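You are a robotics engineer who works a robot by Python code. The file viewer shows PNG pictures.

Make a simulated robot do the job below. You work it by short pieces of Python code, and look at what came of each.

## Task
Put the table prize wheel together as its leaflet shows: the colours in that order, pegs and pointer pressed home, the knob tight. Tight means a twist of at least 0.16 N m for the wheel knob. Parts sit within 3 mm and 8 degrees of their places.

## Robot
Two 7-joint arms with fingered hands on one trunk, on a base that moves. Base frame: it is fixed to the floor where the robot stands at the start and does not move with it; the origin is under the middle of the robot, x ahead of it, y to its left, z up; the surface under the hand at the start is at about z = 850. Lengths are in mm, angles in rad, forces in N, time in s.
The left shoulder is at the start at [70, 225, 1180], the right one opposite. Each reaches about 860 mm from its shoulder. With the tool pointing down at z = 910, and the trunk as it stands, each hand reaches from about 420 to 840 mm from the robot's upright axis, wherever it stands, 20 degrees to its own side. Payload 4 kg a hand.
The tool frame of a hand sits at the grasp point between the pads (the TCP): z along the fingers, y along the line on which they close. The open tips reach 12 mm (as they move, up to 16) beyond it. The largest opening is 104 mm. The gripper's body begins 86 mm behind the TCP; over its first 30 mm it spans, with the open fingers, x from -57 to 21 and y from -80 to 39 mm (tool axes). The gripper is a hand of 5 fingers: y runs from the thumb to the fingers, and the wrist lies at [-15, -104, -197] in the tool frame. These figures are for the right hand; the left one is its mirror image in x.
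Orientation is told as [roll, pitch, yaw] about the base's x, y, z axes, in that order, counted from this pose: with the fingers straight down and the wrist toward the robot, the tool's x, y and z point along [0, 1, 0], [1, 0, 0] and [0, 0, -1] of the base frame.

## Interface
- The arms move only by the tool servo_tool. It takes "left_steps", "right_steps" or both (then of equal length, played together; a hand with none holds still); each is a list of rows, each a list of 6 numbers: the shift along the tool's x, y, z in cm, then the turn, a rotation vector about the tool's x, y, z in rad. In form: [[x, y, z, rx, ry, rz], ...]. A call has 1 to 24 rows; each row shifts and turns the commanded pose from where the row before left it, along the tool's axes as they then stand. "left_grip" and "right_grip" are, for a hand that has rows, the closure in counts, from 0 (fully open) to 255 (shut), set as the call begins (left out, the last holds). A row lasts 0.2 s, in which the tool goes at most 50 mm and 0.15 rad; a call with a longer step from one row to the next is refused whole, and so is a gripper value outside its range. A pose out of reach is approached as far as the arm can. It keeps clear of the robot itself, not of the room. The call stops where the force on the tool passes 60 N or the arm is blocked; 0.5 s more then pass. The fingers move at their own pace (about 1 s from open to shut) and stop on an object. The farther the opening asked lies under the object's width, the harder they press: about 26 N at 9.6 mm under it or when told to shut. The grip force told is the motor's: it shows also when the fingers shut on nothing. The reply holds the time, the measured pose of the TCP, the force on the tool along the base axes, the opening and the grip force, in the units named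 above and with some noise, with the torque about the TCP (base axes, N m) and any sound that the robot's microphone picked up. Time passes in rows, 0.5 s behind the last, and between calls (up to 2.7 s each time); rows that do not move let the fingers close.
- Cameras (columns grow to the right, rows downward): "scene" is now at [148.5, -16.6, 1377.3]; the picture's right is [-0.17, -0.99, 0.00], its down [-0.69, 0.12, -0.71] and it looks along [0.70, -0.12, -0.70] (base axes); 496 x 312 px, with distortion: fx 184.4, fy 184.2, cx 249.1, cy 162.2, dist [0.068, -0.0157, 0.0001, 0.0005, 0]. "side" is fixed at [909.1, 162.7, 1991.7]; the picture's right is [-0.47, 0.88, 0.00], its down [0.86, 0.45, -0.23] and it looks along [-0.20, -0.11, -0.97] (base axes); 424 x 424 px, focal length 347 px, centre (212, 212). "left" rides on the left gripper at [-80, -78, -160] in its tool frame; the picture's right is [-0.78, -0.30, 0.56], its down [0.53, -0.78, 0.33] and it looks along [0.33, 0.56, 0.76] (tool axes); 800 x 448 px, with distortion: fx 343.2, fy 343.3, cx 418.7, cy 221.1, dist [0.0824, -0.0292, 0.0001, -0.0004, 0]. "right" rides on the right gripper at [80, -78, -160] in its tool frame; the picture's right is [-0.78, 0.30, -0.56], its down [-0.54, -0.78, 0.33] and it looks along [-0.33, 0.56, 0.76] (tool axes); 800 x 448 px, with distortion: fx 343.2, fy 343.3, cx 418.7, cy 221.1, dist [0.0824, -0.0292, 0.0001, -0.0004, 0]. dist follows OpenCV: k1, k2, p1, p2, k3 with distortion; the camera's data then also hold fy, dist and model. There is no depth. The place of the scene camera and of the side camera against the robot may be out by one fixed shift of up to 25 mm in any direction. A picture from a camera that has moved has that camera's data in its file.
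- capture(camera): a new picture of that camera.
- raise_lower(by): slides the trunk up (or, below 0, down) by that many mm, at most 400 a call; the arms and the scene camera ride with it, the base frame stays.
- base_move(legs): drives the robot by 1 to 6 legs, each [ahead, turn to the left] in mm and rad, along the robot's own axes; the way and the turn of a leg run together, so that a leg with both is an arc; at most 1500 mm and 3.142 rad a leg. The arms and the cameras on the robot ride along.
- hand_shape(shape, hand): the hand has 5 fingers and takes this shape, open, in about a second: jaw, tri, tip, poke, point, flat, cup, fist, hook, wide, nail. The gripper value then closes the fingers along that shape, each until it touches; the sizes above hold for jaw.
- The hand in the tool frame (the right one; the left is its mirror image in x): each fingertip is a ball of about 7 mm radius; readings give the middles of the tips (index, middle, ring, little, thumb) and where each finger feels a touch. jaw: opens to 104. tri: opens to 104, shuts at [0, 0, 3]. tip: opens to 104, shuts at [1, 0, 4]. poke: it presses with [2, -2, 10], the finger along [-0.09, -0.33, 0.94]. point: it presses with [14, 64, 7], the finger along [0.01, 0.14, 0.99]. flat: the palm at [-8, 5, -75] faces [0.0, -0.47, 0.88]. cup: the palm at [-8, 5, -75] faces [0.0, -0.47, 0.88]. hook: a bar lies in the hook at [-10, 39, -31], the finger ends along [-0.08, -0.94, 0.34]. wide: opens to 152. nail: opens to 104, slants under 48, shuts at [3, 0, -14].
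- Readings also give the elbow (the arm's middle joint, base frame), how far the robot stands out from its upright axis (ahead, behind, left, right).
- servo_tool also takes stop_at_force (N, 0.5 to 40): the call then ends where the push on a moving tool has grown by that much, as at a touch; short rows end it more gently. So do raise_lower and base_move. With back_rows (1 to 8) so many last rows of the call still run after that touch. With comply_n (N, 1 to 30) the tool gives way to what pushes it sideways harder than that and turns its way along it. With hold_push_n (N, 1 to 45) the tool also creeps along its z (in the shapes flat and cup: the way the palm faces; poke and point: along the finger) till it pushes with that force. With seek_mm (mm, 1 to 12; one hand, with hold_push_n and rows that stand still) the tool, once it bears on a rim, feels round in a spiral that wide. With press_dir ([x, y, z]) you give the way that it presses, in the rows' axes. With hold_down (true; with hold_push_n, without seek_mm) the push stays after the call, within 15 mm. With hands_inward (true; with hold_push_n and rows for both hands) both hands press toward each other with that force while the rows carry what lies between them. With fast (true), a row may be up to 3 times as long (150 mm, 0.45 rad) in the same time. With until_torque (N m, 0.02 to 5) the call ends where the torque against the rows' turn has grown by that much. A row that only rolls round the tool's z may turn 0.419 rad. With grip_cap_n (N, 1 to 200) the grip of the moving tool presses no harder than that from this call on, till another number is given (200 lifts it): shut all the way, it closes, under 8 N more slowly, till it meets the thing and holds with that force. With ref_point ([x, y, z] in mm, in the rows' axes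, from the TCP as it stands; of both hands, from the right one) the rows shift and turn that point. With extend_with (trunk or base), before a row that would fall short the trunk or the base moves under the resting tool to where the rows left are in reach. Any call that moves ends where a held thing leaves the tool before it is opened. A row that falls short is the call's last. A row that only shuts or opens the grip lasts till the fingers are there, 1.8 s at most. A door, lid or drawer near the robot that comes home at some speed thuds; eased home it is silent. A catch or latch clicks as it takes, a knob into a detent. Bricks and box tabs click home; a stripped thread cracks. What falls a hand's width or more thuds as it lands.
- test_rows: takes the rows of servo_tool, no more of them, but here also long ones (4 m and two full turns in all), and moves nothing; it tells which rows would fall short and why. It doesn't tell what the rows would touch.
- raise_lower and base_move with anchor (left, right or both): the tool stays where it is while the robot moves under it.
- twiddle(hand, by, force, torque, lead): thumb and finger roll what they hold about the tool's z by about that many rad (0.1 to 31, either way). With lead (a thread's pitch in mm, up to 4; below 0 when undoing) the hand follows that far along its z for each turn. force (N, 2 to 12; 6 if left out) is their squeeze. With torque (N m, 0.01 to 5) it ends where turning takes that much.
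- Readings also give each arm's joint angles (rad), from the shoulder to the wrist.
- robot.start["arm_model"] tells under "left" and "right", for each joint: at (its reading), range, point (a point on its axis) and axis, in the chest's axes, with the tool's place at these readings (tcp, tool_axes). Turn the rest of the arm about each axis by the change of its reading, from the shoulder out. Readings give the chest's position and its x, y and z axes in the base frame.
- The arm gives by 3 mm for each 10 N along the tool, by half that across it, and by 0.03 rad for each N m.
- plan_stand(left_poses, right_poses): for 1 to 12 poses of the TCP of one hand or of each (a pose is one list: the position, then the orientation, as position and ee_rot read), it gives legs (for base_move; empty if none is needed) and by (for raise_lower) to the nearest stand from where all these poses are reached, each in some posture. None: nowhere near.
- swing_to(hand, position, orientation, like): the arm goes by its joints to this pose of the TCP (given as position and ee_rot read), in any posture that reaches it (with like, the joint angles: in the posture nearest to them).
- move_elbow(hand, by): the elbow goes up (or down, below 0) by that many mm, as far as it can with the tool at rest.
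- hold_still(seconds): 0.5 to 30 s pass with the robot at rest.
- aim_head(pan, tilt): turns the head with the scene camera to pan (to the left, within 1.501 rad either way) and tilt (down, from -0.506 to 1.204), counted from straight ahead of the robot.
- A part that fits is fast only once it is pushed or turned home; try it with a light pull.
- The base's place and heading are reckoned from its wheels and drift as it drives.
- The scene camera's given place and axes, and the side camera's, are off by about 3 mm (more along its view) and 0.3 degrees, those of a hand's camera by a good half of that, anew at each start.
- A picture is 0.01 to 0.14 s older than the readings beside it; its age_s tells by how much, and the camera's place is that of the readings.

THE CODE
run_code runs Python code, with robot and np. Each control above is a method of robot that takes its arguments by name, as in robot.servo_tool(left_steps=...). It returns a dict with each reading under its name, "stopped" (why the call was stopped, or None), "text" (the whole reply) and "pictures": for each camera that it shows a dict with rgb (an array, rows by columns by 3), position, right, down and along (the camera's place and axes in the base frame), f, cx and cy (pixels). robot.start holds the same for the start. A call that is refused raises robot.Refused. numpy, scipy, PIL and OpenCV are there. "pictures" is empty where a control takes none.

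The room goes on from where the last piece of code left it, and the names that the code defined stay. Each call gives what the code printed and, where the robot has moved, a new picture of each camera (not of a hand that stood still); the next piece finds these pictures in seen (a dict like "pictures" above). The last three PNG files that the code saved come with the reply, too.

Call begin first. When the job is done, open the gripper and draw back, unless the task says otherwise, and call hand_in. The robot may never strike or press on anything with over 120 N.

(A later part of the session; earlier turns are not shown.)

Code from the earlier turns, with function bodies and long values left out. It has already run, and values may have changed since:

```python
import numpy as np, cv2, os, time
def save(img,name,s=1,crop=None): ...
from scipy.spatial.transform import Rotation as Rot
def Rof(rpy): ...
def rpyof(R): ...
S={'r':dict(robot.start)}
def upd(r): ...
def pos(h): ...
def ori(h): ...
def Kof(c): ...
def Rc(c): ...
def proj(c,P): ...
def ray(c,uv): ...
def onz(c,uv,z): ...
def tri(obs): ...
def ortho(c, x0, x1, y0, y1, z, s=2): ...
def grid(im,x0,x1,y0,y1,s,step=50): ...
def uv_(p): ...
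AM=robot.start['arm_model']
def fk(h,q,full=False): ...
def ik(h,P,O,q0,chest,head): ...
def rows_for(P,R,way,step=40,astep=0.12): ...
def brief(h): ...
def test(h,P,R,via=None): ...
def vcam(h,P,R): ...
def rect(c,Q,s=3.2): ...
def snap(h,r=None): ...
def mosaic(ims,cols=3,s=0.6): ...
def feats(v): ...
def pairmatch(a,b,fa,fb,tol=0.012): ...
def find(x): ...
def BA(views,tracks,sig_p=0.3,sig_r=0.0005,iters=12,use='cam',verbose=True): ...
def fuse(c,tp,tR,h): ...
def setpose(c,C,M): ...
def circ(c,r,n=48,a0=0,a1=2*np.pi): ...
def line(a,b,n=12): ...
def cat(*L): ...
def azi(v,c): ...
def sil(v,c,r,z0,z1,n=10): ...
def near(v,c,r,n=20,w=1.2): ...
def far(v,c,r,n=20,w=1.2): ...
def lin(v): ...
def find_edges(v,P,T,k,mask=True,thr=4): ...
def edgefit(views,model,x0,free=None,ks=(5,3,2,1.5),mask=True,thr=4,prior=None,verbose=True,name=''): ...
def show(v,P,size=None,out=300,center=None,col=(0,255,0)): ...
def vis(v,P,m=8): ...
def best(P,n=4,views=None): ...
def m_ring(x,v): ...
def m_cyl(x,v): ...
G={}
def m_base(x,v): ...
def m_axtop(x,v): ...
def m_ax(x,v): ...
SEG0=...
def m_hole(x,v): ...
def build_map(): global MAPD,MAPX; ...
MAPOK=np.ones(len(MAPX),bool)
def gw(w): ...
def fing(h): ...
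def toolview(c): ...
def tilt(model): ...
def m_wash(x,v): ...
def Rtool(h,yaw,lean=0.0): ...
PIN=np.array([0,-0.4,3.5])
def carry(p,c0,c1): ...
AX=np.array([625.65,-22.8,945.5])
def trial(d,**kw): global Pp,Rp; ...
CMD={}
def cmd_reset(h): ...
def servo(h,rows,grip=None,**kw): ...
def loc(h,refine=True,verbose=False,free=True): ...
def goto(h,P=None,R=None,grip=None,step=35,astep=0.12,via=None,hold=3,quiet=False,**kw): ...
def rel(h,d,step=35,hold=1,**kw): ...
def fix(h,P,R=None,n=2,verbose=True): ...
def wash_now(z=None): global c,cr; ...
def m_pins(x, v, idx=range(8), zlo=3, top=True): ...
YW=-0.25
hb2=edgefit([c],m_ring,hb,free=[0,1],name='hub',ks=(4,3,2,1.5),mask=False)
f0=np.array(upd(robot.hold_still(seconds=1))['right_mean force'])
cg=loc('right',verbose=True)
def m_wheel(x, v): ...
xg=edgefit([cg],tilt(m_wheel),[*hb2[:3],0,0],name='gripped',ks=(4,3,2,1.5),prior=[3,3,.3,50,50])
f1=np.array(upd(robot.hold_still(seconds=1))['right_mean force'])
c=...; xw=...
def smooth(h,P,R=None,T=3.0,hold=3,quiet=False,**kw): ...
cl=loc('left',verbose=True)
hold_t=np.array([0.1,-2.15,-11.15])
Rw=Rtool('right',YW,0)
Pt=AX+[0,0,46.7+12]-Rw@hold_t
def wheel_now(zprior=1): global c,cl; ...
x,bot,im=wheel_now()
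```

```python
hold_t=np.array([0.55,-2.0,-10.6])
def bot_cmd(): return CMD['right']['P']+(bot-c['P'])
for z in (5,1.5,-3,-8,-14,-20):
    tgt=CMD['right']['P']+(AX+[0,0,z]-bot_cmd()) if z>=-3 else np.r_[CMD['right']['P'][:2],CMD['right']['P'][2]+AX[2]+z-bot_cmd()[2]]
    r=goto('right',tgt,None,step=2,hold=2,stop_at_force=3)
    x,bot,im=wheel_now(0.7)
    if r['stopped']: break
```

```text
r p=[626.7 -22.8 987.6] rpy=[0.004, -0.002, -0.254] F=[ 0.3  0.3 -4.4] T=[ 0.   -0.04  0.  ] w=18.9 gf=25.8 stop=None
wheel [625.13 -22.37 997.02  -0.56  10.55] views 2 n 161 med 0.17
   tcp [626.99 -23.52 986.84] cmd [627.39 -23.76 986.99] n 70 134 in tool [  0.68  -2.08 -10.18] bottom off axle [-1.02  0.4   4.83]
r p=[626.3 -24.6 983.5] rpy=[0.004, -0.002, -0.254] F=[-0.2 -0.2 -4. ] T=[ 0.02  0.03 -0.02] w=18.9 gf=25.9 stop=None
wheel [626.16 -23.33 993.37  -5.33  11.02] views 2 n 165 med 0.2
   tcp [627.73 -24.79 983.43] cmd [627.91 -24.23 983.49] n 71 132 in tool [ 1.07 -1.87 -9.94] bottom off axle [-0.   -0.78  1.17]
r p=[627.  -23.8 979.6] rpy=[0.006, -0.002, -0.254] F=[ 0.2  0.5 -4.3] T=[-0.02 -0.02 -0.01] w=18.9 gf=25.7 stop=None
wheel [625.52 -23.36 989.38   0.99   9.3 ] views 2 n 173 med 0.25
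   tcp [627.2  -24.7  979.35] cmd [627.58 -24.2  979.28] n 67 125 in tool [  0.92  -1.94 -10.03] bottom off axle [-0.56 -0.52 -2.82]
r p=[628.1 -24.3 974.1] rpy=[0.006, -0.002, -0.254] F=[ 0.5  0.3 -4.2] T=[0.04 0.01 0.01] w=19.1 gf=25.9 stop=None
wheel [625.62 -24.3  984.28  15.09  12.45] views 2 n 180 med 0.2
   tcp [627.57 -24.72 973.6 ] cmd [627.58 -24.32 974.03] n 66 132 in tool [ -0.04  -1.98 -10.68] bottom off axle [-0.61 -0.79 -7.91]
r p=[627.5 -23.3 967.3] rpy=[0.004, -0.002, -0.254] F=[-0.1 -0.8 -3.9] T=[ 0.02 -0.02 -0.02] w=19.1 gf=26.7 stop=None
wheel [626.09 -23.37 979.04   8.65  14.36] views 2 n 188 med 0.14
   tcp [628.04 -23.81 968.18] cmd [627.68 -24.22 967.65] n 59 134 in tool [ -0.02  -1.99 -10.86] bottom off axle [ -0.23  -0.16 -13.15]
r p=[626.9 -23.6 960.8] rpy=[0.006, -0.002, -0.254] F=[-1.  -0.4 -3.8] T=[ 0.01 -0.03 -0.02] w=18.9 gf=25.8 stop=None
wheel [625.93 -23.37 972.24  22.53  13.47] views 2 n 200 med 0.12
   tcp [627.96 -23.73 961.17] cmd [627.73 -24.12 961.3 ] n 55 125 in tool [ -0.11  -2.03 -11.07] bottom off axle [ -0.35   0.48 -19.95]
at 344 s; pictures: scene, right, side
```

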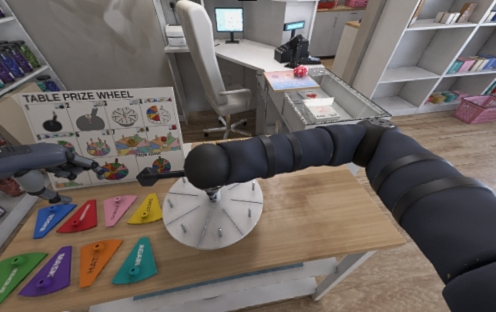

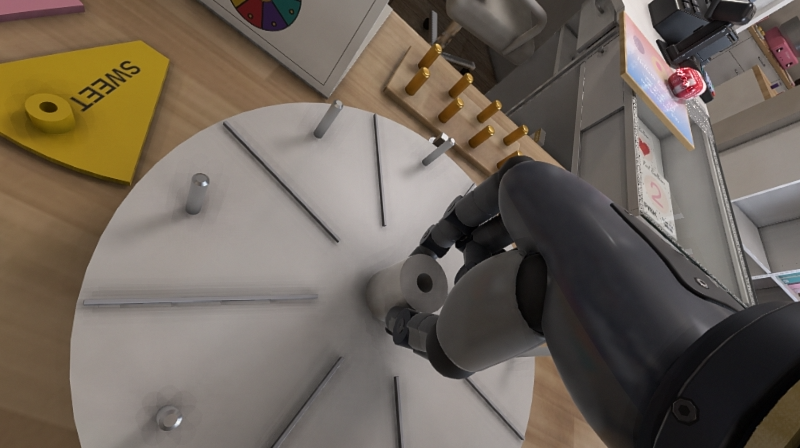

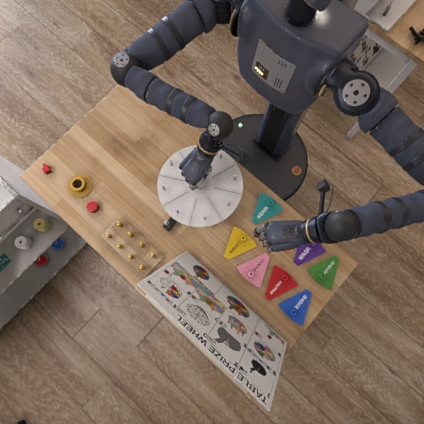

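```python
for z in (-32,-45,-56,-62):
    tgt=np.r_[CMD['right']['P'][:2]+[0.1,0.1],CMD['right']['P'][2]+AX[2]+z-bot_cmd()[2]]
    r=goto('right',tgt,None,step=2.5,hold=2,stop_at_force=4.5)
    x,bot,im=wheel_now(0.7)
    if r['stopped']: break
print(upd(robot.hold_still(seconds=1))['right_mean force'])
```

```text
r p=[627.8 -24.7 948.8] rpy=[0.006, -0.002, -0.254] F=[ 0.8  3.  -2.9] T=[ 0.03 -0.01  0.01] w=17.9 gf=26.5 stop=None
wheel [626.04 -23.89 959.35  43.91  15.17] views 2 n 199 med 0.18
   tcp [627.69 -24.18 948.92] cmd [627.8  -24.05 949.08] n 46 136 in tool [ -0.09  -1.66 -10.42] bottom off axle [ -0.32   0.96 -32.8 ]
r p=[627.9 -23.1 938.5] rpy=[0.006, -0.002, -0.254] F=[ 0.7  2.6 -2.1] T=[-0.02  0.02 -0.01] w=17.9 gf=26.1 stop=None
wheel [625.99 -23.03 947.88  22.23  17.99] views 2 n 206 med 0.22
   tcp [627.55 -23.72 937.58] cmd [627.83 -23.91 936.91] n 47 130 in tool [  0.32  -1.66 -10.3 ] bottom off axle [ -0.5   0.8 -44.3]
r p=[627.2 -22.3 925.8] rpy=[0.004, -0.004, -0.254] F=[-1.2  1.1 -3. ] T=[-0.01 -0.05 -0.01] w=17.8 gf=25.6 stop=None
wheel [625.92 -22.51 936.7    9.02  17.76] views 2 n 213 med 0.26
   tcp [627.9  -23.35 926.13] cmd [627.92 -23.71 925.93] n 46 136 in tool [  0.35  -2.1  -10.57] bottom off axle [ -0.56   0.71 -55.49]
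r p=[626.5 -24.1 920.7] rpy=[0.004, -0.005, -0.254] F=[-0.2  1.8  0.9] T=[-0.02 -0.04 -0.02] w=18.0 gf=26.2 stop=None
wheel [625.83 -22.53 931.75   1.1    9.45] views 2 n 216 med 0.28
   tcp [627.67 -23.69 921.42] cmd [627.95 -23.63 919.97] n 35 127 in tool [  0.71  -2.02 -10.34] bottom off axle [ -0.26   0.32 -60.45]
[0.5, 2.25, 0.83]
at 351 s; pictures: scene, right, side
```

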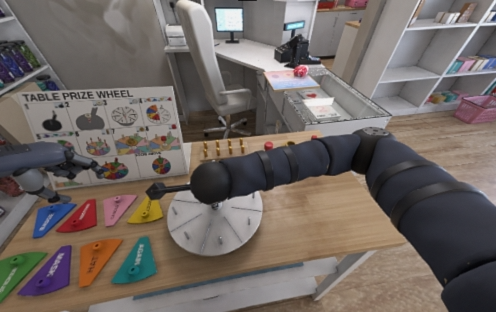

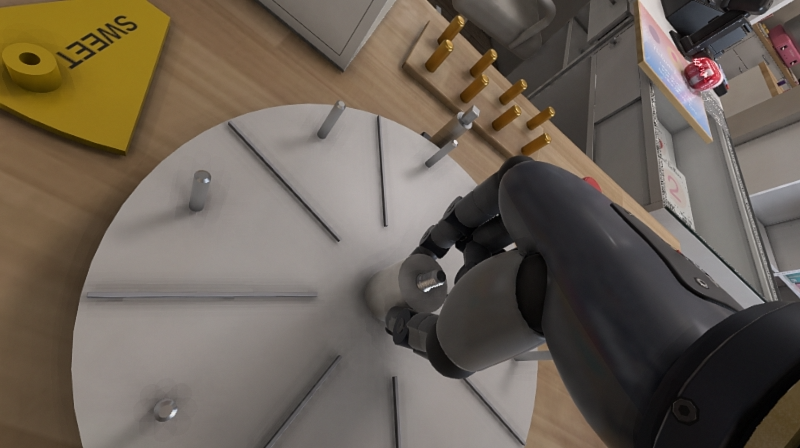

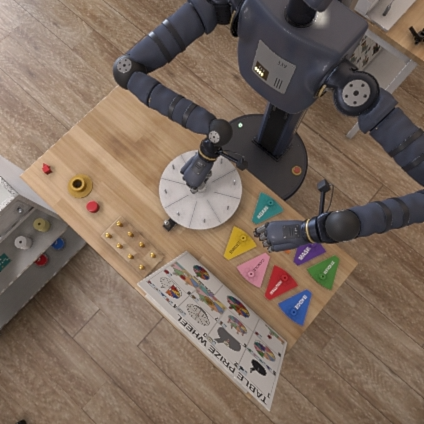

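```python
WH=np.array([625.8,-22.7,895.0,-130,111.7,2.9,31.3])
def pins_fit(views,x0,ks=(10,5,3,2,1.5),free=(3,),idx=range(8),zlo=3,verbose=True):
    return edgefit(views,lambda x,v:m_pins(x,v,idx,zlo),x0,free=list(free),ks=ks,verbose=verbose,name='pins')
WH=pins_fit([c,cl],WH)
dpsi=-0.25-WH[3]/1000
smooth('right',CMD['right']['P']+[0,0.5,0.5],Rot.from_rotvec([0,0,dpsi]).as_matrix()@CMD['right']['R'],T=1.6)
cl=loc('left'); WH[3]+=dpsi*1000; WH=pins_fit([cl],WH,ks=(14,8,4,2))
r=servo('right',[[0]*6]*3,gw(48)); print(brief('right'))
rel('right',[0,0,70],step=10)
for i in range(2):
    cl=loc('left'); WH=pins_fit([cl],WH,ks=(14,8,4,2)); upd(robot.hold_still(seconds=2))
goto('right',[660,-160,1050],[0,0.05,0.6]); c=loc('right',verbose=True)
xw=edgefit([c,cl],tilt(m_wheel),[*AX[:2],931.7,0,0],name='wheel',ks=(4,3,2,1.5))
WH=pins_fit([c,cl],WH,ks=(4,2,1.5),free=(0,1,3,4,6))
```

```text
pins [ 625.8   -22.7   895.   -179.17  111.7     2.9    31.3 ] views 2 n 186 med 0.28
r p=[626.7 -24.  920.7] rpy=[0.004, -0.005, -0.326] F=[-1.7  2.3 -0.2] T=[-0.02 -0.06 -0.02] w=18.0 gf=26.3 stop=None
pins [ 625.8   -22.7   895.   -238.44  111.7     2.9    31.3 ] views 1 n 107 med 0.24
r p=[626.8 -23.6 920.8] rpy=[0.004, -0.004, -0.326] F=[ 0.3  0.1 -0.7] T=[ 0.01 -0.02  0.03] w=47.3 gf=0.1 stop=None
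r p=[627.3 -23.4 991.5] rpy=[0.004, -0.004, -0.326] F=[ 0.  -0.7  0.2] T=[-0.02 -0.01  0.04] w=47.1 gf=0.0 stop=None
pins [ 625.8   -22.7   895.   -303.32  111.7     2.9    31.3 ] views 1 n 110 med 0.3
pins [ 625.8   -22.7   895.   -303.37  111.7     2.9    31.3 ] views 1 n 112 med 0.27
r p=[ 660.  -160.1 1047.7] rpy=[-0.004, 0.048, 0.602] F=[-0.4  0.1  0.8] T=[-0.02  0.02  0.  ] w=47.1 gf=0.0 stop=None
r loc [ 659.34 -159.92 1048.15] [-0.0031, 0.0477, 0.6037] d [-0.24 -0.07  0.38] n 116 sd [0.13 0.15 0.18]
wheel [626.11 -23.08 931.26   0.24   0.51] views 2 n 262 med 0.26
pins [ 626.02  -22.95  895.   -304.3   111.87    2.9    31.  ] views 2 n 242 med 0.14
at 364 s; pictures: scene, right, side
```

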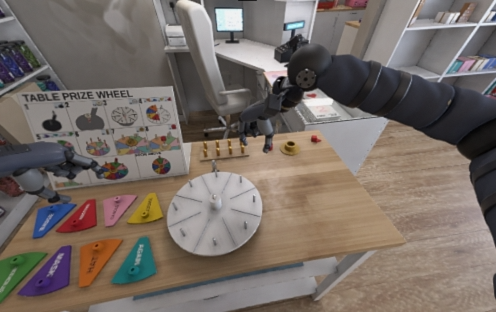

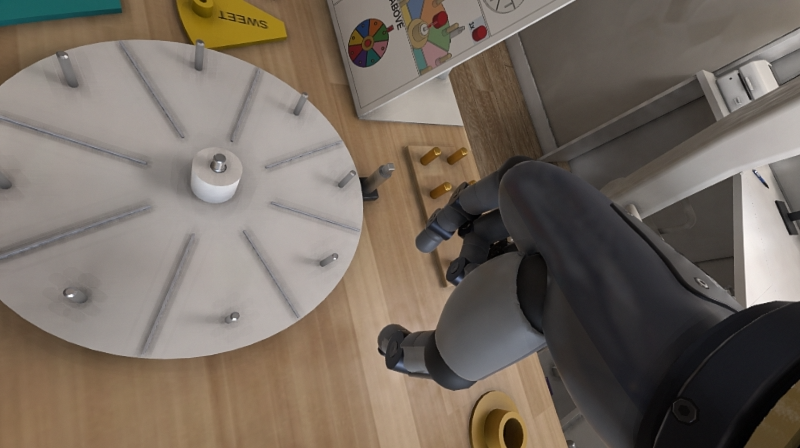

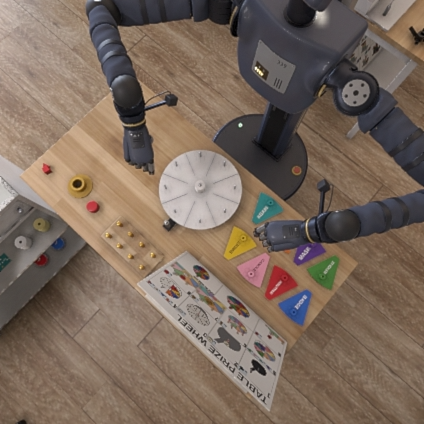

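```python
def seg_local(g,rin,rout,half=np.pi/8,Rb=112):
    L=[]
    for s in(1,-1):
        d=np.array([np.cos(half),s*np.sin(half),0]); n=np.array([np.sin(half),-s*np.cos(half),0])
        L.append(line(d*32+n*g,d*128+n*g,22))
    L.append(line([rin,-6,0],[rin,6,0],6)); L.append(circ([0,0,0],rout,20,-0.33,0.365))
    P,T=cat(*L); N=np.vstack([np.tile([-np.sin(half),np.cos(half),0],(22,1)),np.tile([-np.sin(half),-np.cos(half),0],(22,1)),np.tile([-1,0,0],(6,1)),P[50:]/rout])
    return P-[Rb,0,0],T,N
def m_seg(x,v,hole=True):
    # x: boss top centre xyz, tiltx, tilty, yaw (mrad), g, rin, rout, half(mrad)
    R=Rot.from_rotvec([x[3]/1000,x[4]/1000,0]).as_matrix()@Rot.from_rotvec([0,0,x[5]/1000]).as_matrix()
    P,T,N=seg_local(x[6],x[7],x[8],x[9]/1000); P=P+[0,0,-14]
    if hole:
        h=circ([0,0,0],3.35,20); P=np.vstack([P,h[0]]);T=np.vstack([T,h[1]])
    return P@R.T+x[:3],T@R.T
def m_seg_far(x,v):
    # only edges whose side face is hidden, plus the hole
    P,T=m_seg(x,v); R=Rot.from_rotvec([0,0,x[5]/1000]).as_matrix(); N=seg_local(x[6],x[7],x[8],x[9]/1000)[2]@R.T
    key=(id(v),round(x[5]/300))
    if key not in _FC: _FC[key]=np.r_[((v['position']-P[:70])*N).sum(1)<10,np.ones(20,bool)]
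    return P[_FC[key]],T[_FC[key]]
_FC={}
SEG={}; ims=[]
for k in SEG0:
    y0=-250 if k in('blue','pink','green','orange') else 2890
    vs=best(G[k][:3],6); _FC.clear()
    x=edgefit(vs,m_seg,[*G[k][:3],0,0,y0,2,24,133,392.7],free=[5],ks=(10,6),verbose=False)
    x=edgefit(vs,m_seg_far,x,free=[0,1,5,6,7,8,9],ks=(4,3,2,1.5),name=k); SEG[k]=x
    ims.append(show(vs[0],m_seg(x,0)[0],out=350))
save(mosaic(ims,4,1),'a.png')
def m_ribs(x,v):
    L=[]
    for k in range(8):
        a=x[3]/1000+(k+.5)*np.pi/4; d=np.array([np.cos(a),np.sin(a),0]); L.append(line(np.r_[x[:2],x[2]+x[4]]+d*48,np.r_[x[:2],x[2]+x[4]]+d*130,12))
    return cat(*L)
save(np.hstack([show(v,m_ribs(np.r_[WH[:4],0],v)[0],size=130,out=600,center=[WH[0]+85*np.cos(1.66),WH[1]+85*np.sin(1.66),895]) for v in(cl,c)]),'b.png')
```

```text
blue [   837.37    413.19    870.72      0.        0.     -254.35      1.63 337582.49    132.78    392.18] views 2 n 124 med 0.07
red [ 755.82  345.44  870.5     0.      0.   2888.99    1.78   28.03  132.82  391.6 ] views 6 n 360 med 0.06
pink [ 794.41  246.73  870.54    0.      0.   -252.86    1.68 1039.03  132.92  392.11] views 6 n 337 med 0.05
yellow [ 702.94  173.85  870.35    0.      0.   2889.24    1.62   27.85  133.03  391.44] views 6 n 332 med 0.05
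green [ 696.93  449.55  870.56    0.      0.   -251.97    1.6    25.57  132.91  390.63] views 5 n 237 med 0.08
purple [ 615.33  381.79  870.46    0.      0.   2889.1     1.69   27.93  132.96  391.38] views 4 n 302 med 0.1
orange [ 653.9   282.99  870.44    0.      0.   -252.75    1.7    24.    132.95  391.59] views 6 n 360 med 0.07
teal [ 555.52  201.68  870.17    0.      0.   2909.61    1.64   23.18  132.95  391.47] views 5 n 305 med 0.08
at 364 s; pictures: a.png, b.png
```

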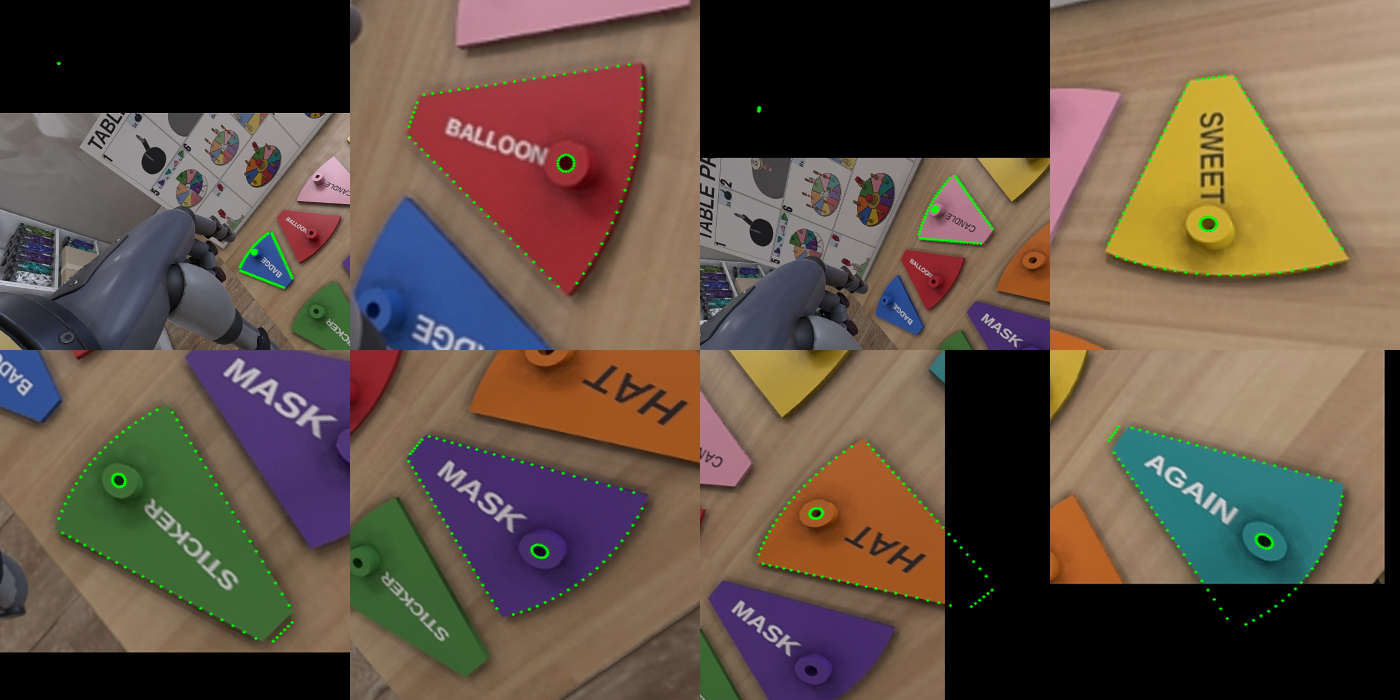

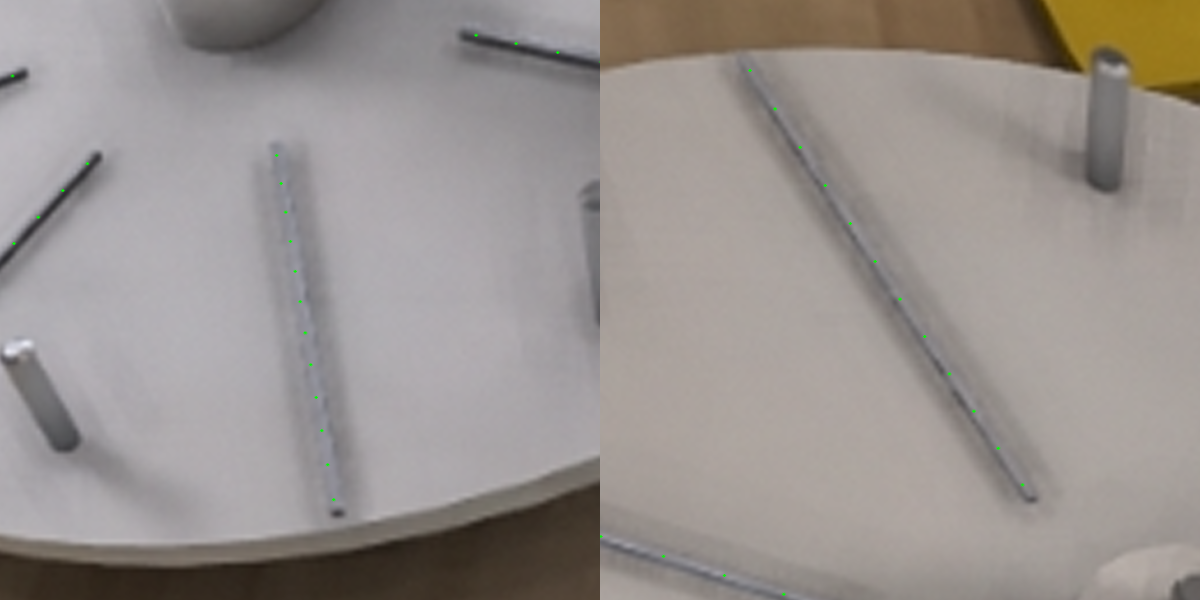

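```python
for k in SEG: SEG[k][2]=870.45; SEG[k][6:]=[1.68,28,132.93,391.6]
ORDER=[('orange',1),('blue',2),('yellow',3),('red',4),('purple',5),('teal',6),('pink',7),('green',0)]
def wrap(a): return (a+np.pi)%(2*np.pi)-np.pi
def slot(k,W=None):
    W=WH if W is None else W; a=W[3]/1000+k*np.pi/4; return np.array([W[0]+W[4]*np.cos(a),W[1]+W[4]*np.sin(a),W[2]]),a
CH=np.array([173.1,61.7,1180.]);HD=-0.2485
def marg(h,P,R,q0=None):
    q0=np.array(AM['left']['at']) if q0 is None else q0
    if h=='right' and q0 is not None: pass
    q,e=ik(h,P,R,np.array([1.0,0.7,-0.9,1.9,1.1,-1.3,0.6]),CH,HD); rg=np.array(AM[h]['range']); return e,np.min(np.minimum(q-rg[:,0],rg[:,1]-q)),q
for nm,k in ORDER:
    p,a=slot(k); d=wrap(a-SEG[nm][5]/1000); s=f'{nm} d={d:.2f} '
    for y in(-1.8,-1.4,-1.0,-0.6,-0.25,0.2):
        e1,m1,_=marg('left',SEG[nm][:3],Rof([0,0,y])); e2,m2,_=marg('left',p+[0,0,40],Rof([0,0,y+d]))
        s+=f'| {y}: {e1:.0f}/{m1:.2f} {e2:.0f}/{m2:.2f} '
    print(s)
```

```text
orange d=0.73 | -1.8: 0/0.71 0/0.66 | -1.4: 0/0.56 0/0.56 | -1.0: 0/0.41 0/0.38 | -0.6: 0/0.27 0/0.13 | -0.25: 0/0.18 0/0.05 | 0.2: 0/0.14 0/0.05 
blue d=1.52 | -1.8: 0/0.18 0/0.23 | -1.4: 0/0.44 0/0.05 | -1.0: 0/0.75 0/0.05 | -0.6: 0/1.06 0/0.05 | -0.25: 0/1.01 0/0.05 | 0.2: 0/0.90 13/0.05 
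yellow d=-0.84 | -1.8: 0/0.63 0/0.27 | -1.4: 0/0.67 0/0.44 | -1.0: 0/0.51 0/0.35 | -0.6: 0/0.39 0/0.20 | -0.25: 0/0.34 0/0.09 | 0.2: 0/0.31 12/0.05 
red d=-0.05 | -1.8: 0/0.40 0/0.26 | -1.4: 0/0.69 0/0.13 | -1.0: 0/0.87 5/0.05 | -0.6: 0/0.70 13/0.05 | -0.25: 0/0.59 3/0.05 | 0.2: 0/0.51 0/0.05 
purple d=0.73 | -1.8: 0/0.64 0/0.26 | -1.4: 0/0.61 0/0.17 | -1.0: 0/0.39 0/0.05 | -0.6: 0/0.32 0/0.05 | -0.25: 0/0.20 0/0.05 | 0.2: 0/0.10 0/0.05 
teal d=1.50 | -1.8: 0/0.29 0/0.10 | -1.4: 0/0.16 0/0.05 | -1.0: 5/0.05 0/0.05 | -0.6: 33/0.05 0/0.05 | -0.25: 49/0.05 0/0.05 | 0.2: 45/0.05 47/0.05 
pink d=-0.84 | -1.8: 0/0.44 0/0.24 | -1.4: 0/0.69 0/0.48 | -1.0: 0/0.91 0/0.65 | -0.6: 0/0.75 0/0.71 | -0.25: 0/0.66 0/0.71 | 0.2: 0/0.60 0/0.50 
green d=-0.05 | -1.8: 0/0.45 0/0.62 | -1.4: 0/0.58 0/0.74 | -1.0: 0/0.42 0/0.77 | -0.6: 0/0.59 0/0.61 | -0.25: 0/0.57 0/0.40 | 0.2: 0/0.45 0/0.13
at 364 s; pictures: none, as the robot has not moved
```

```python
for cz in (1300,1380):
  CH=np.array([173.1,61.7,cz]); print(cz)
  for nm,k in ORDER:
    p,a=slot(k); d=wrap(a-SEG[nm][5]/1000); s=f'{nm} d={d:.2f} '
    for y in(-1.8,-1.4,-1.0,-0.6,-0.25):
        e1,m1,_=marg('left',SEG[nm][:3],Rof([0,0,y])); e2,m2,q=marg('left',p+[0,0,55],Rof([0,0,y+d]))
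        s+=f'| {y}: {e1:.0f}/{m1:.2f} {e2:.0f}/{m2:.2f} '
    print(s)
```

```text
1300
orange d=0.73 | -1.8: 0/0.84 0/0.77 | -1.4: 0/0.77 0/0.67 | -1.0: 0/0.62 0/0.58 | -0.6: 0/0.50 0/0.31 | -0.25: 0/0.42 0/0.10 
blue d=1.52 | -1.8: 25/0.09 0/0.35 | -1.4: 0/0.23 0/0.22 | -1.0: 0/0.80 0/0.05 | -0.6: 0/1.08 0/0.05 | -0.25: 0/1.23 0/0.05 
yellow d=-0.84 | -1.8: 0/0.78 0/0.43 | -1.4: 0/0.87 0/0.60 | -1.0: 0/0.72 0/0.46 | -0.6: 0/0.61 0/0.32 | -0.25: 0/0.55 0/0.22 
red d=-0.05 | -1.8: 0/0.54 0/0.38 | -1.4: 0/0.83 0/0.25 | -1.0: 0/1.08 0/0.16 | -0.6: 0/0.90 0/0.14 | -0.25: 0/0.79 0/0.15 
purple d=0.73 | -1.8: 0/0.75 0/0.37 | -1.4: 0/0.54 0/0.37 | -1.0: 0/0.57 0/0.11 | -0.6: 0/0.54 0/0.05 | -0.25: 0/0.43 0/0.05 
teal d=1.50 | -1.8: 0/0.51 0/0.30 | -1.4: 0/0.40 0/0.07 | -1.0: 0/0.29 0/0.05 | -0.6: 0/0.20 66/0.05 | -0.25: 0/0.16 0/0.05 
pink d=-0.84 | -1.8: 0/0.59 0/0.33 | -1.4: 0/0.87 0/0.51 | -1.0: 0/1.12 0/0.62 | -0.6: 0/0.96 0/0.71 | -0.25: 0/0.86 0/0.71 
green d=-0.05 | -1.8: 0/0.52 0/0.71 | -1.4: 0/0.83 0/0.82 | -1.0: 0/0.72 0/0.86 | -0.6: 0/0.70 0/0.80 | -0.25: 0/0.78 0/0.59 
1380
orange d=0.73 | -1.8: 0/0.89 0/0.92 | -1.4: 0/0.98 0/0.82 | -1.0: 0/0.84 0/0.76 | -0.6: 0/0.71 0/0.49 | -0.25: 0/0.64 0/0.27 
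blue d=1.52 | -1.8: 50/0.09 0/0.51 | -1.4: 26/0.09 0/0.42 | -1.0: 0/0.32 0/0.15 | -0.6: 0/0.80 0/0.05 | -0.25: 0/1.01 0/0.05 
yellow d=-0.84 | -1.8: 0/0.88 0/0.49 | -1.4: 0/1.09 0/0.74 | -1.0: 0/0.93 0/0.62 | -0.6: 0/0.82 0/0.48 | -0.25: 0/0.77 0/0.39 
red d=-0.05 | -1.8: 0/0.58 0/0.54 | -1.4: 0/0.86 0/0.42 | -1.0: 0/1.17 0/0.34 | -0.6: 0/1.12 0/0.32 | -0.25: 0/1.00 0/0.35 
purple d=0.73 | -1.8: 0/0.90 0/0.54 | -1.4: 0/0.73 0/0.53 | -1.0: 0/0.85 0/0.33 | -0.6: 0/0.75 0/0.08 | -0.25: 0/0.65 0/0.05 
teal d=1.50 | -1.8: 0/0.73 0/0.48 | -1.4: 0/0.62 0/0.25 | -1.0: 0/0.52 0/0.07 | -0.6: 0/0.44 20/0.05 | -0.25: 0/0.41 0/0.05 
pink d=-0.84 | -1.8: 0/0.52 0/0.19 | -1.4: 0/0.88 0/0.44 | -1.0: 0/1.13 0/0.57 | -0.6: 0/1.17 0/0.67 | -0.25: 0/1.08 0/0.68 
green d=-0.05 | -1.8: 0/0.55 0/0.65 | -1.4: 0/0.79 0/0.76 | -1.0: 0/0.89 0/0.82 | -0.6: 0/0.99 0/0.78 | -0.25: 0/0.99 0/0.70
at 364 s; pictures: none, as the robot has not moved
```

```python
r=upd(robot.raise_lower(by=150)); print(r['chest position']); upd(robot.hold_still(seconds=0.5)); cmd_reset('left');cmd_reset('right')
OBS=([680,-250,1050],[0,-0.05,0.65])
vc=vcam('right',*OBS); print([proj(vc,slot(k)[0]+[0,0,50])[0].round() for k in range(8)])
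goto('right',*OBS); cr=loc('right',verbose=True)
# moved parts are no longer landmarks
MAPOK&=~((np.hypot(MAPX[:,0]-548,MAPX[:,1]+361)<140)&(MAPX[:,2]>853)&(MAPX[:,2]<905)); MAPOK&=~((np.hypot(MAPX[:,0]-764,MAPX[:,1]+295)<24)&(MAPX[:,2]>853)&(MAPX[:,2]<870))
def drop_seg(nm):
    global MAPOK
    x=SEG[nm]; q=(MAPX-x[:3])@Rot.from_rotvec([0,0,x[5]/1000]).as_matrix()+[112,0,0]
    MAPOK&=~((np.abs(np.arctan2(q[:,1],q[:,0]))<0.42)&(np.hypot(q[:,0],q[:,1])<137)&(q[:,2]>-18)&(q[:,2]<5))
def seg_fit(views,x0,free,ks=(4,3,2,1.5),prior=(3,3,.4,60,60,100,1,1,1,1),name='seg',verbose=True):
    _FC.clear(); return edgefit(views,m_seg_far,x0,free=free,ks=ks,prior=prior,name=name,verbose=verbose)
def hmask(h):
    # hand outline for a nearly shut pinch
    M=np.full((448,800),255,np.uint8)
    P=np.array([(402,250),(425,215),(440,185),(510,148),(560,160),(640,205),(745,305),(800,290),(800,448),(560,448),(535,370),(470,385),(420,370),(385,345),(385,303),(432,303),(440,280),(425,270)])
    if h=='left': P=np.c_[838-P[:,0],P[:,1]]; P[6:8,0]=0
    cv2.fillPoly(M,[P],0); return M
HMS={h:hmask(h) for h in('left','right')}
def seg_approach(nm,yaw):
    x=SEG[nm]; R=Rtool('left',yaw); P=np.r_[x[:2],866.0]-R@PIN
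    t=test('left',P,R,via=[(np.r_[CMD['left']['P'][:2],max(CMD['left']['P'][2],985)],CMD['left']['R']),(np.r_[P[:2],985],R)])
    if not t.startswith('every'): print(t); return None
    goto('left',np.r_[P[:2],940],R,grip=gw(32),via=[(np.r_[CMD['left']['P'][:2],max(CMD['left']['P'][2],985)],CMD['left']['R']),(np.r_[P[:2],985],R)],quiet=True)
    loc('left'); goto('left',P+[0,0,22],R,step=20,quiet=True); c=loc('left'); goto('left',P+[0,0,16],R,quiet=True,hold=1); c=loc('left'); c['mask']=HMS['left']
    x2=seg_fit([c],x,[0,1,5],name=nm); P=np.r_[x2[:2],866.0]-R@PIN
    r=goto('left',P,R,step=3,stop_at_force=3,hold=1,quiet=True); c=loc('left'); c['mask']=HMS['left']
    for i in range(2):
        x2=seg_fit([c],x2,[0,1,5],verbose=False); off=c['R'].T@(np.r_[x2[:2],866]-c['P'])-PIN
        if abs(off[0])<0.7 and abs(off[1])<1.2 and abs(off[2])<1.0: break
        goto('left',CMD['left']['P']+c['R']@off*0.8,R,hold=1,quiet=True); c=loc('left'); c['mask']=HMS['left']
    x2=seg_fit([c],x2,[0,1,5],verbose=False); off=c['R'].T@(np.r_[x2[:2],866]-c['P'])-PIN
    print(brief('left'),'boss off pinch',off.round(2),fing('left')); return x2,c
xs,c=seg_approach('orange',-0.45)
save(show(c,m_seg(xs,c)[0],out=700),'a.png')
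```

```text
[172.5, 60.8, 1332.6]
[array([292., 100.]), array([243.,  19.]), array([126., -52.]), array([-29., -68.]), array([-124.,   16.]), array([-76., 147.]), array([129., 210.]), array([264., 174.])]
r p=[ 678.1 -250.5 1049.4] rpy=[-0.002, -0.046, 0.649] F=[ 0.4 -0.3 -0.4] T=[ 0.    0.02 -0.01] w=47.1 gf=0.1 stop=None
r loc [ 678.64 -250.08 1049.37] [-0.0022, -0.0451, 0.6504] d [0.6  0.15 0.14] n 49 sd [0.18 0.2  0.27]
orange [ 653.76  282.9   870.45    0.      0.   -252.25    1.68   28.    132.93  391.6 ] views 1 n 56 med 0.08
l p=[655.3 282.6 871.3] rpy=[0.004, 0.0, -0.449] F=[ 0.  -0.2 -0.1] T=[ 0.01 -0.01  0.03] w=27.7 gf=0.1 stop=None boss off pinch [ 0.41 -0.64  0.61] tips=[[0.3, 21.7, 4.1], [9.2, -4.4, -46.5], [25.0, -7.1, -56.1], [36.2, -8.0, -60.8], [0.1, -24.0, 3.0]] touch=None
at 377 s; pictures: scene, right, left, side, a.png
```

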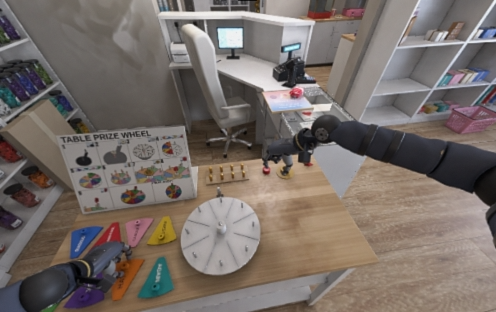

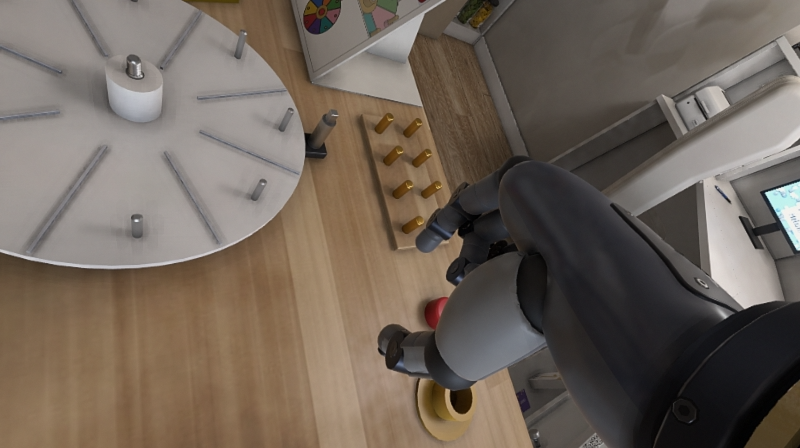

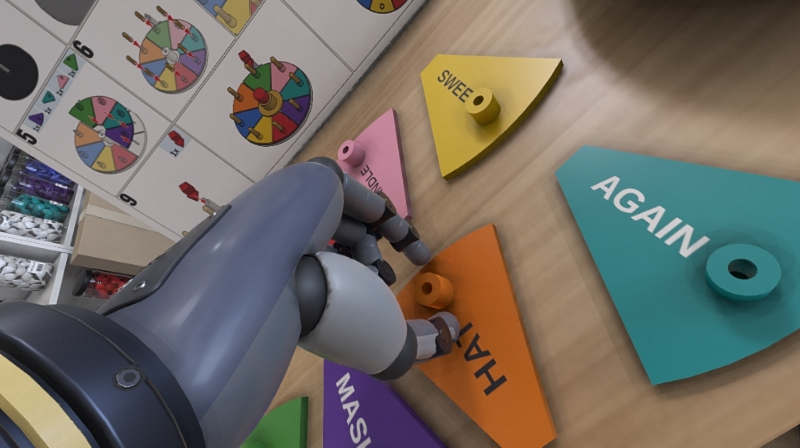

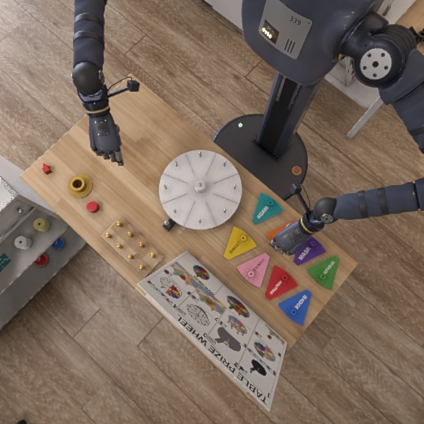

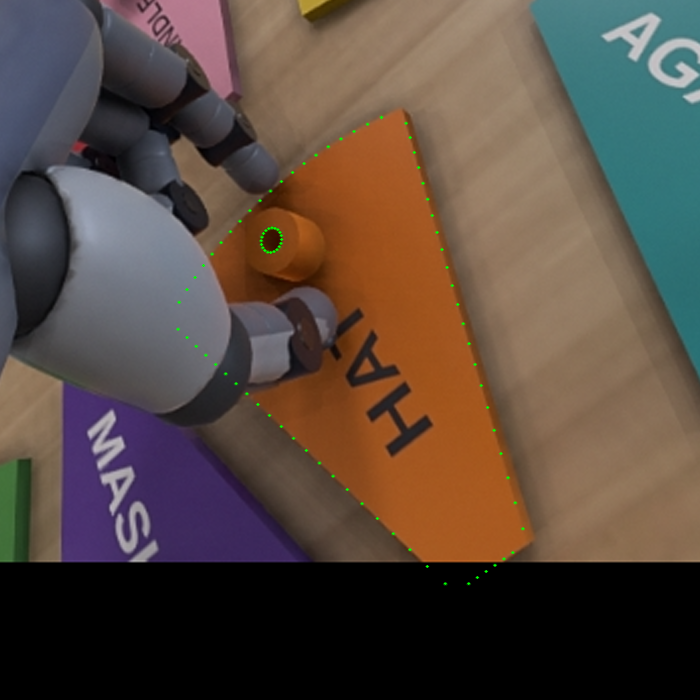

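```python
def segR(x): return Rot.from_rotvec([x[3]/1000,x[4]/1000,0]).as_matrix()@Rot.from_rotvec([0,0,x[5]/1000]).as_matrix()
def seg_from(p,R,x0):
    z=R[:,2]; ax=np.cross([0,0,1],z); s=np.linalg.norm(ax); w=ax/s*np.arcsin(s) if s>1e-9 else np.zeros(3)
    Rz=Rot.from_rotvec(w).as_matrix().T@R
    return np.r_[p,w[:2]*1000,np.arctan2(Rz[1,0],Rz[0,0])*1000,x0[6:]]
HOLD={}
def set_hold(x,c): HOLD['p']=c['R'].T@(x[:3]-c['P']); HOLD['R']=c['R'].T@segR(x); HOLD['x']=x
def seg_pred(P,R): return seg_from(P+R@HOLD['p'],R@HOLD['R'],HOLD['x'])
def seg_grip(nm,xs,cap=12):
    r=servo('left',[[0]*6]*5,255,grip_cap_n=cap); print(brief('left'),fing('left'))
    drop_seg(nm); cg=loc('left'); cg['mask']=HMS['left']
    xg=seg_fit([cg],xs,[0,1,3,4,5],ks=(12,8,4,3,2,1.5),name='gripped'); set_hold(xg,cg); print('in tool',HOLD['p'])
    rel('left',[0,0,20],step=5,hold=2,quiet=True); c=loc('left'); c['mask']=HMS['left']
    x=seg_fit([c],seg_pred(c['P'],c['R']),[0,1,2,3,4,5],ks=(12,8,4,3,2,1.5),name='lifted'); set_hold(x,c); print('in tool',HOLD['p'],brief('left'),fing('left'))
    return x,c,np.hstack([show(cg,m_seg(xg,0)[0],out=500),show(c,m_seg(x,0)[0],out=500)])
goto('left',CMD['left']['P']-[0,0,c['P'][2]-869.2],hold=1,stop_at_force=3)
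x,c,im=seg_grip('orange',xs); save(im,'a.png')
```

```text
l p=[654.4 282.6 869. ] rpy=[0.006, 0.0, -0.449] F=[ 1.1  0.5 -0.7] T=[-0.01  0.    0.  ] w=27.7 gf=0.1 stop=None
l p=[654.4 282.1 868.6] rpy=[0.004, 0.0, -0.449] F=[-0.3 -0.2 -0.5] T=[-0.01 -0.01 -0.01] w=9.5 gf=11.6 stop=None tips=[[-0.8, 11.9, 3.9], [7.7, -3.0, -56.0], [25.2, -5.3, -64.2], [36.3, -6.6, -69.3], [-0.4, -13.9, 3.1]] touch=[[-2.2, 8.7, 4.4], None, None, None, [0.2, -9.2, 2.6]]
gripped [ 653.83  283.4   870.45    4.8     1.54 -373.63    1.68   28.    132.93  391.6 ] views 1 n 47 med 0.09
in tool [ 1.015 -0.481 -1.747]
lifted [ 654.72  284.32  891.11    4.45   -0.31 -370.77    1.68   28.    132.93  391.6 ] views 1 n 48 med 0.11
in tool [ 1.024 -0.575 -1.833] l p=[655.  283.4 889.4] rpy=[0.006, 0.0, -0.449] F=[-1.   0.4 -0.5] T=[0. 0. 0.] w=9.5 gf=11.6 stop=None tips=[[-0.8, 11.9, 3.9], [8.1, -2.6, -58.5], [24.3, -3.6, -66.2], [37.1, -5.4, -71.2], [-0.4, -13.9, 3.1]] touch=[[-0.9, 8.0, 4.0], None, None, None, [0.0, -9.4, 2.4]]
at 381 s; pictures: scene, left, side, a.png
```

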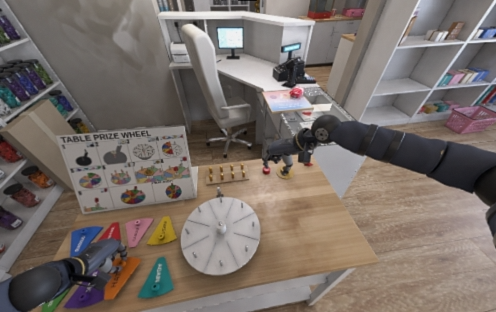

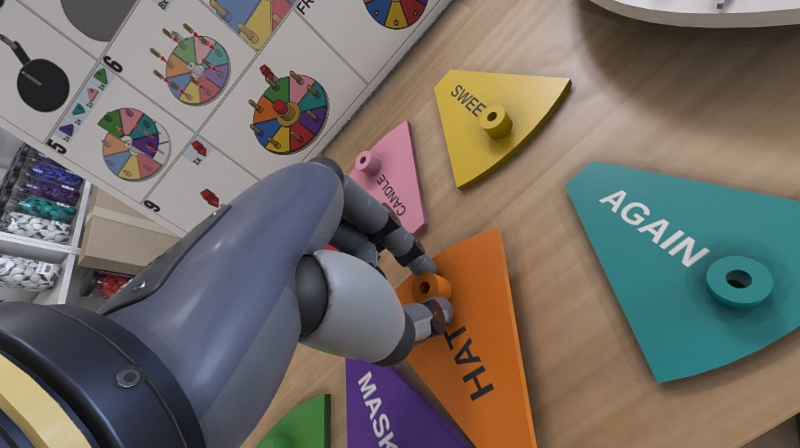

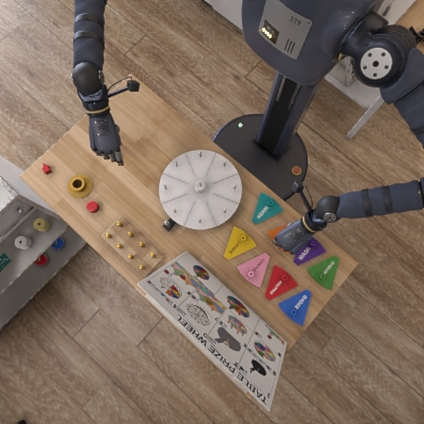

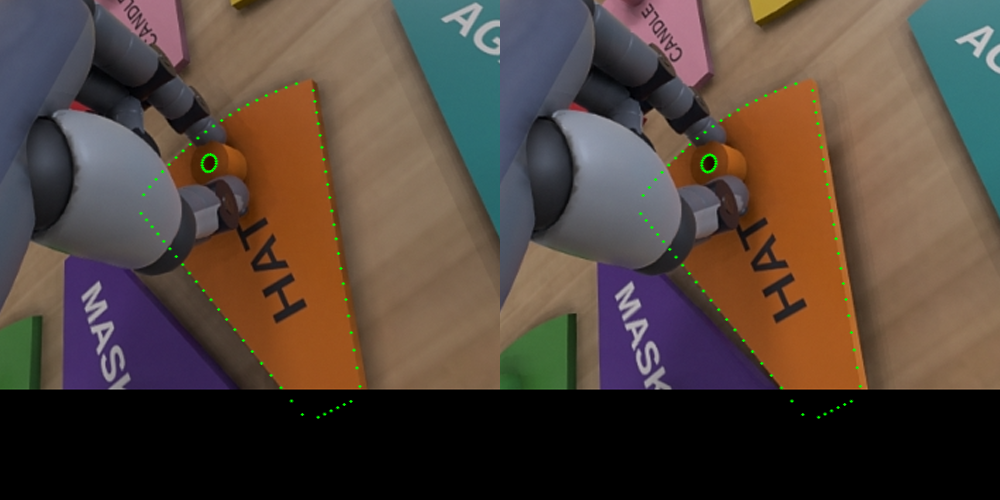

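```python
CH=np.array(S['r']['chest position'])
pts=np.array([slot(k)[0]+[0,0,z] for k in range(8) for z in(0,55)]); cand=[]
for X_ in(600,640,680,720):
 for Y_ in(-250,-290):
  for Z_ in(1020,1060,1100):
   for yw in(0.6,0.8,1.0,1.2):
    for pt in(-0.4,-0.2,0,0.2):
     for ro in(0,0.2,0.4):
      vc=vcam('right',[X_,Y_,Z_],[ro,pt,yw]); u=proj(vc,pts)
      if u[:,0].min()>20 and u[:,0].max()<400 and u[:,1].min()>15 and u[:,1].max()<320: cand.append((np.linalg.norm(vc['position']-AX),[X_,Y_,Z_],[ro,pt,yw]))
cand.sort(key=lambda t:t[0]); print(len(cand)); n=0
for d,P,R in cand:
    e_,m_,q=marg('right',P,Rof(R))
    if e_<1 and m_>0.2: print(round(d),P,R,round(m_,2),vcam('right',P,R)['position']); n+=1
    if n>7: break
```

```text
302
368 [640, -250, 1020] [0.4, 0, 0.6] 0.76 [ 569.612 -284.369 1198.523]
368 [600, -250, 1020] [0.2, -0.2, 0.6] 0.64 [ 482.671 -273.785 1173.865]
369 [640, -250, 1020] [0.2, -0.2, 0.8] 0.91 [ 529.735 -296.621 1173.865]
373 [600, -250, 1020] [0, -0.4, 0.8] 0.63 [ 449.469 -290.166 1137.19 ]
374 [680, -250, 1020] [0.4, 0, 0.8] 0.59 [ 617.843 -297.668 1198.523]
375 [640, -250, 1020] [0, -0.4, 1.0] 0.9 [ 500.45  -319.271 1137.19 ]
375 [600, -250, 1020] [0.2, -0.4, 0.6] 0.65 [ 459.256 -289.804 1148.891]
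375 [640, -250, 1020] [0.4, -0.2, 0.6] 0.94 [ 541.615 -303.523 1179.568]
at 381 s; pictures: none, as the robot has not moved
```

```python
OBS=([630,-255,1025],[0.2,-0.2,0.75])
goto('right',*OBS); cr=loc('right',verbose=True); CR0=cr
def relook(c0):
    # the observer has not moved: new picture, same pose
    c=dict(robot.capture(camera=c0['hand'])['pictures'][c0['hand']]); c['hand']=c0['hand']
    if np.linalg.norm(c['position']-c0['position'])>4: print('observer moved'); return loc(c0['hand'])
    return loc(c0['hand'])
DONE={}
def wheel_fit(views,verbose=True,ks=(8,4,2,1.5),free=(3,)):
    global WH
    def mod(x,v):
        L=[m_pins(x,v,[k],zlo=(23 if k in DONE else 3)) for k in range(8) if k not in SKIP]
        return cat(*L)
    WH=edgefit(views,mod,WH,free=list(free),ks=ks,verbose=False)
    if verbose: print('   wheel',WH[:4].round(2))
    return WH
SKIP=set()
wheel_fit([cr],free=(3,))
def seg_target(k,ztop):
    p,a=slot(k); Rs=Rot.from_rotvec([0,0,a]).as_matrix(); R=Rs@HOLD['R'].T
    return np.r_[p[:2],ztop]-R@HOLD['p'],R
def seg_look(k,both=True,ks=(6,4,2,1.5),verbose=True,update=True):
    global c,cr
    c=loc('left'); c['mask']=HMS['left']; cr=loc('right'); vs=[c,cr] if both else [c]
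    x=seg_fit(vs,seg_pred(c['P'],c['R']),[0,1,2,3,4,5],ks=ks,prior=(3,3,.3,40,40,100,1,1,1,1),verbose=False)
    wheel_fit([c,cr],verbose=False); p,a=slot(k); bot=x[:3]+segR(x)@[0,0,-20]
    old=HOLD['p'].copy()
    if update: set_hold(x,c)
    if verbose: print(f"   z={x[2]:.1f} off={(bot-p)[:2].round(2)} tilt={x[3:5].round(0)} dyaw={wrap(x[5]/1000-a)*1000:.0f} ph={WH[3]:.0f} intool={(c['R'].T@(x[:3]-c['P'])).round(2)} F={np.array(S['r']['left_wrist_force'])} n={c['nin']},{cr['nin']}")
    return x
def seg_pic(x,k,out=500,size=None):
    P=np.vstack([m_seg(x,0)[0],circ(slot(k)[0]+[0,0,31.3],2.9,10)[0]])
    return np.hstack([show(v,P,out=out,size=size) for v in(c,cr)])
def seg_carry(k):
    P,R=seg_target(k,990)
    t=test('left',seg_target(k,915)[0],R,via=[(np.r_[CMD['left']['P'][:2],P[2]],CMD['left']['R']),(P,R)])
    if not t.startswith('every'): print(t); return None
    smooth('left',np.r_[CMD['left']['P'][:2],P[2]],None,T=1.4,hold=0,quiet=True)
    smooth('left',P,R,T=2.6,quiet=True); loc('left')
    goto('left',*seg_target(k,960),step=12,quiet=True); x=seg_look(k,ks=(10,6,4,2,1.5))
    goto('left',*seg_target(k,953),step=5,hold=2,quiet=True); x=seg_look(k)
    return x
x=seg_carry(1); save(seg_pic(x,1,700),'a.png')
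```

```text
r p=[ 630.7 -255.7 1023.8] rpy=[0.206, -0.201, 0.748] F=[0.2 0.1 0.2] T=[ 0.01 -0.04  0.  ] w=47.1 gf=0.0 stop=None
r loc [ 630.99 -255.03 1024.59] [0.2069, -0.2023, 0.7497] d [0.05 0.41 0.32] n 94 sd [0.18 0.19 0.23]
   wheel [ 626.02  -22.95  895.   -304.16]
   z=961.2 off=[-0.44 -2.61] tilt=[-3. 14.] dyaw=14 ph=-304 intool=[ 0.55 -0.13 -1.95] F=[0.5 0.3 0.2] n=127,75
   z=953.9 off=[-0.08 -0.73] tilt=[3. 3.] dyaw=6 ph=-304 intool=[ 0.5  -0.21 -2.12] F=[ 0.   0.1 -0.4] n=116,89
at 389 s; pictures: scene, right, left, side, a.png
```

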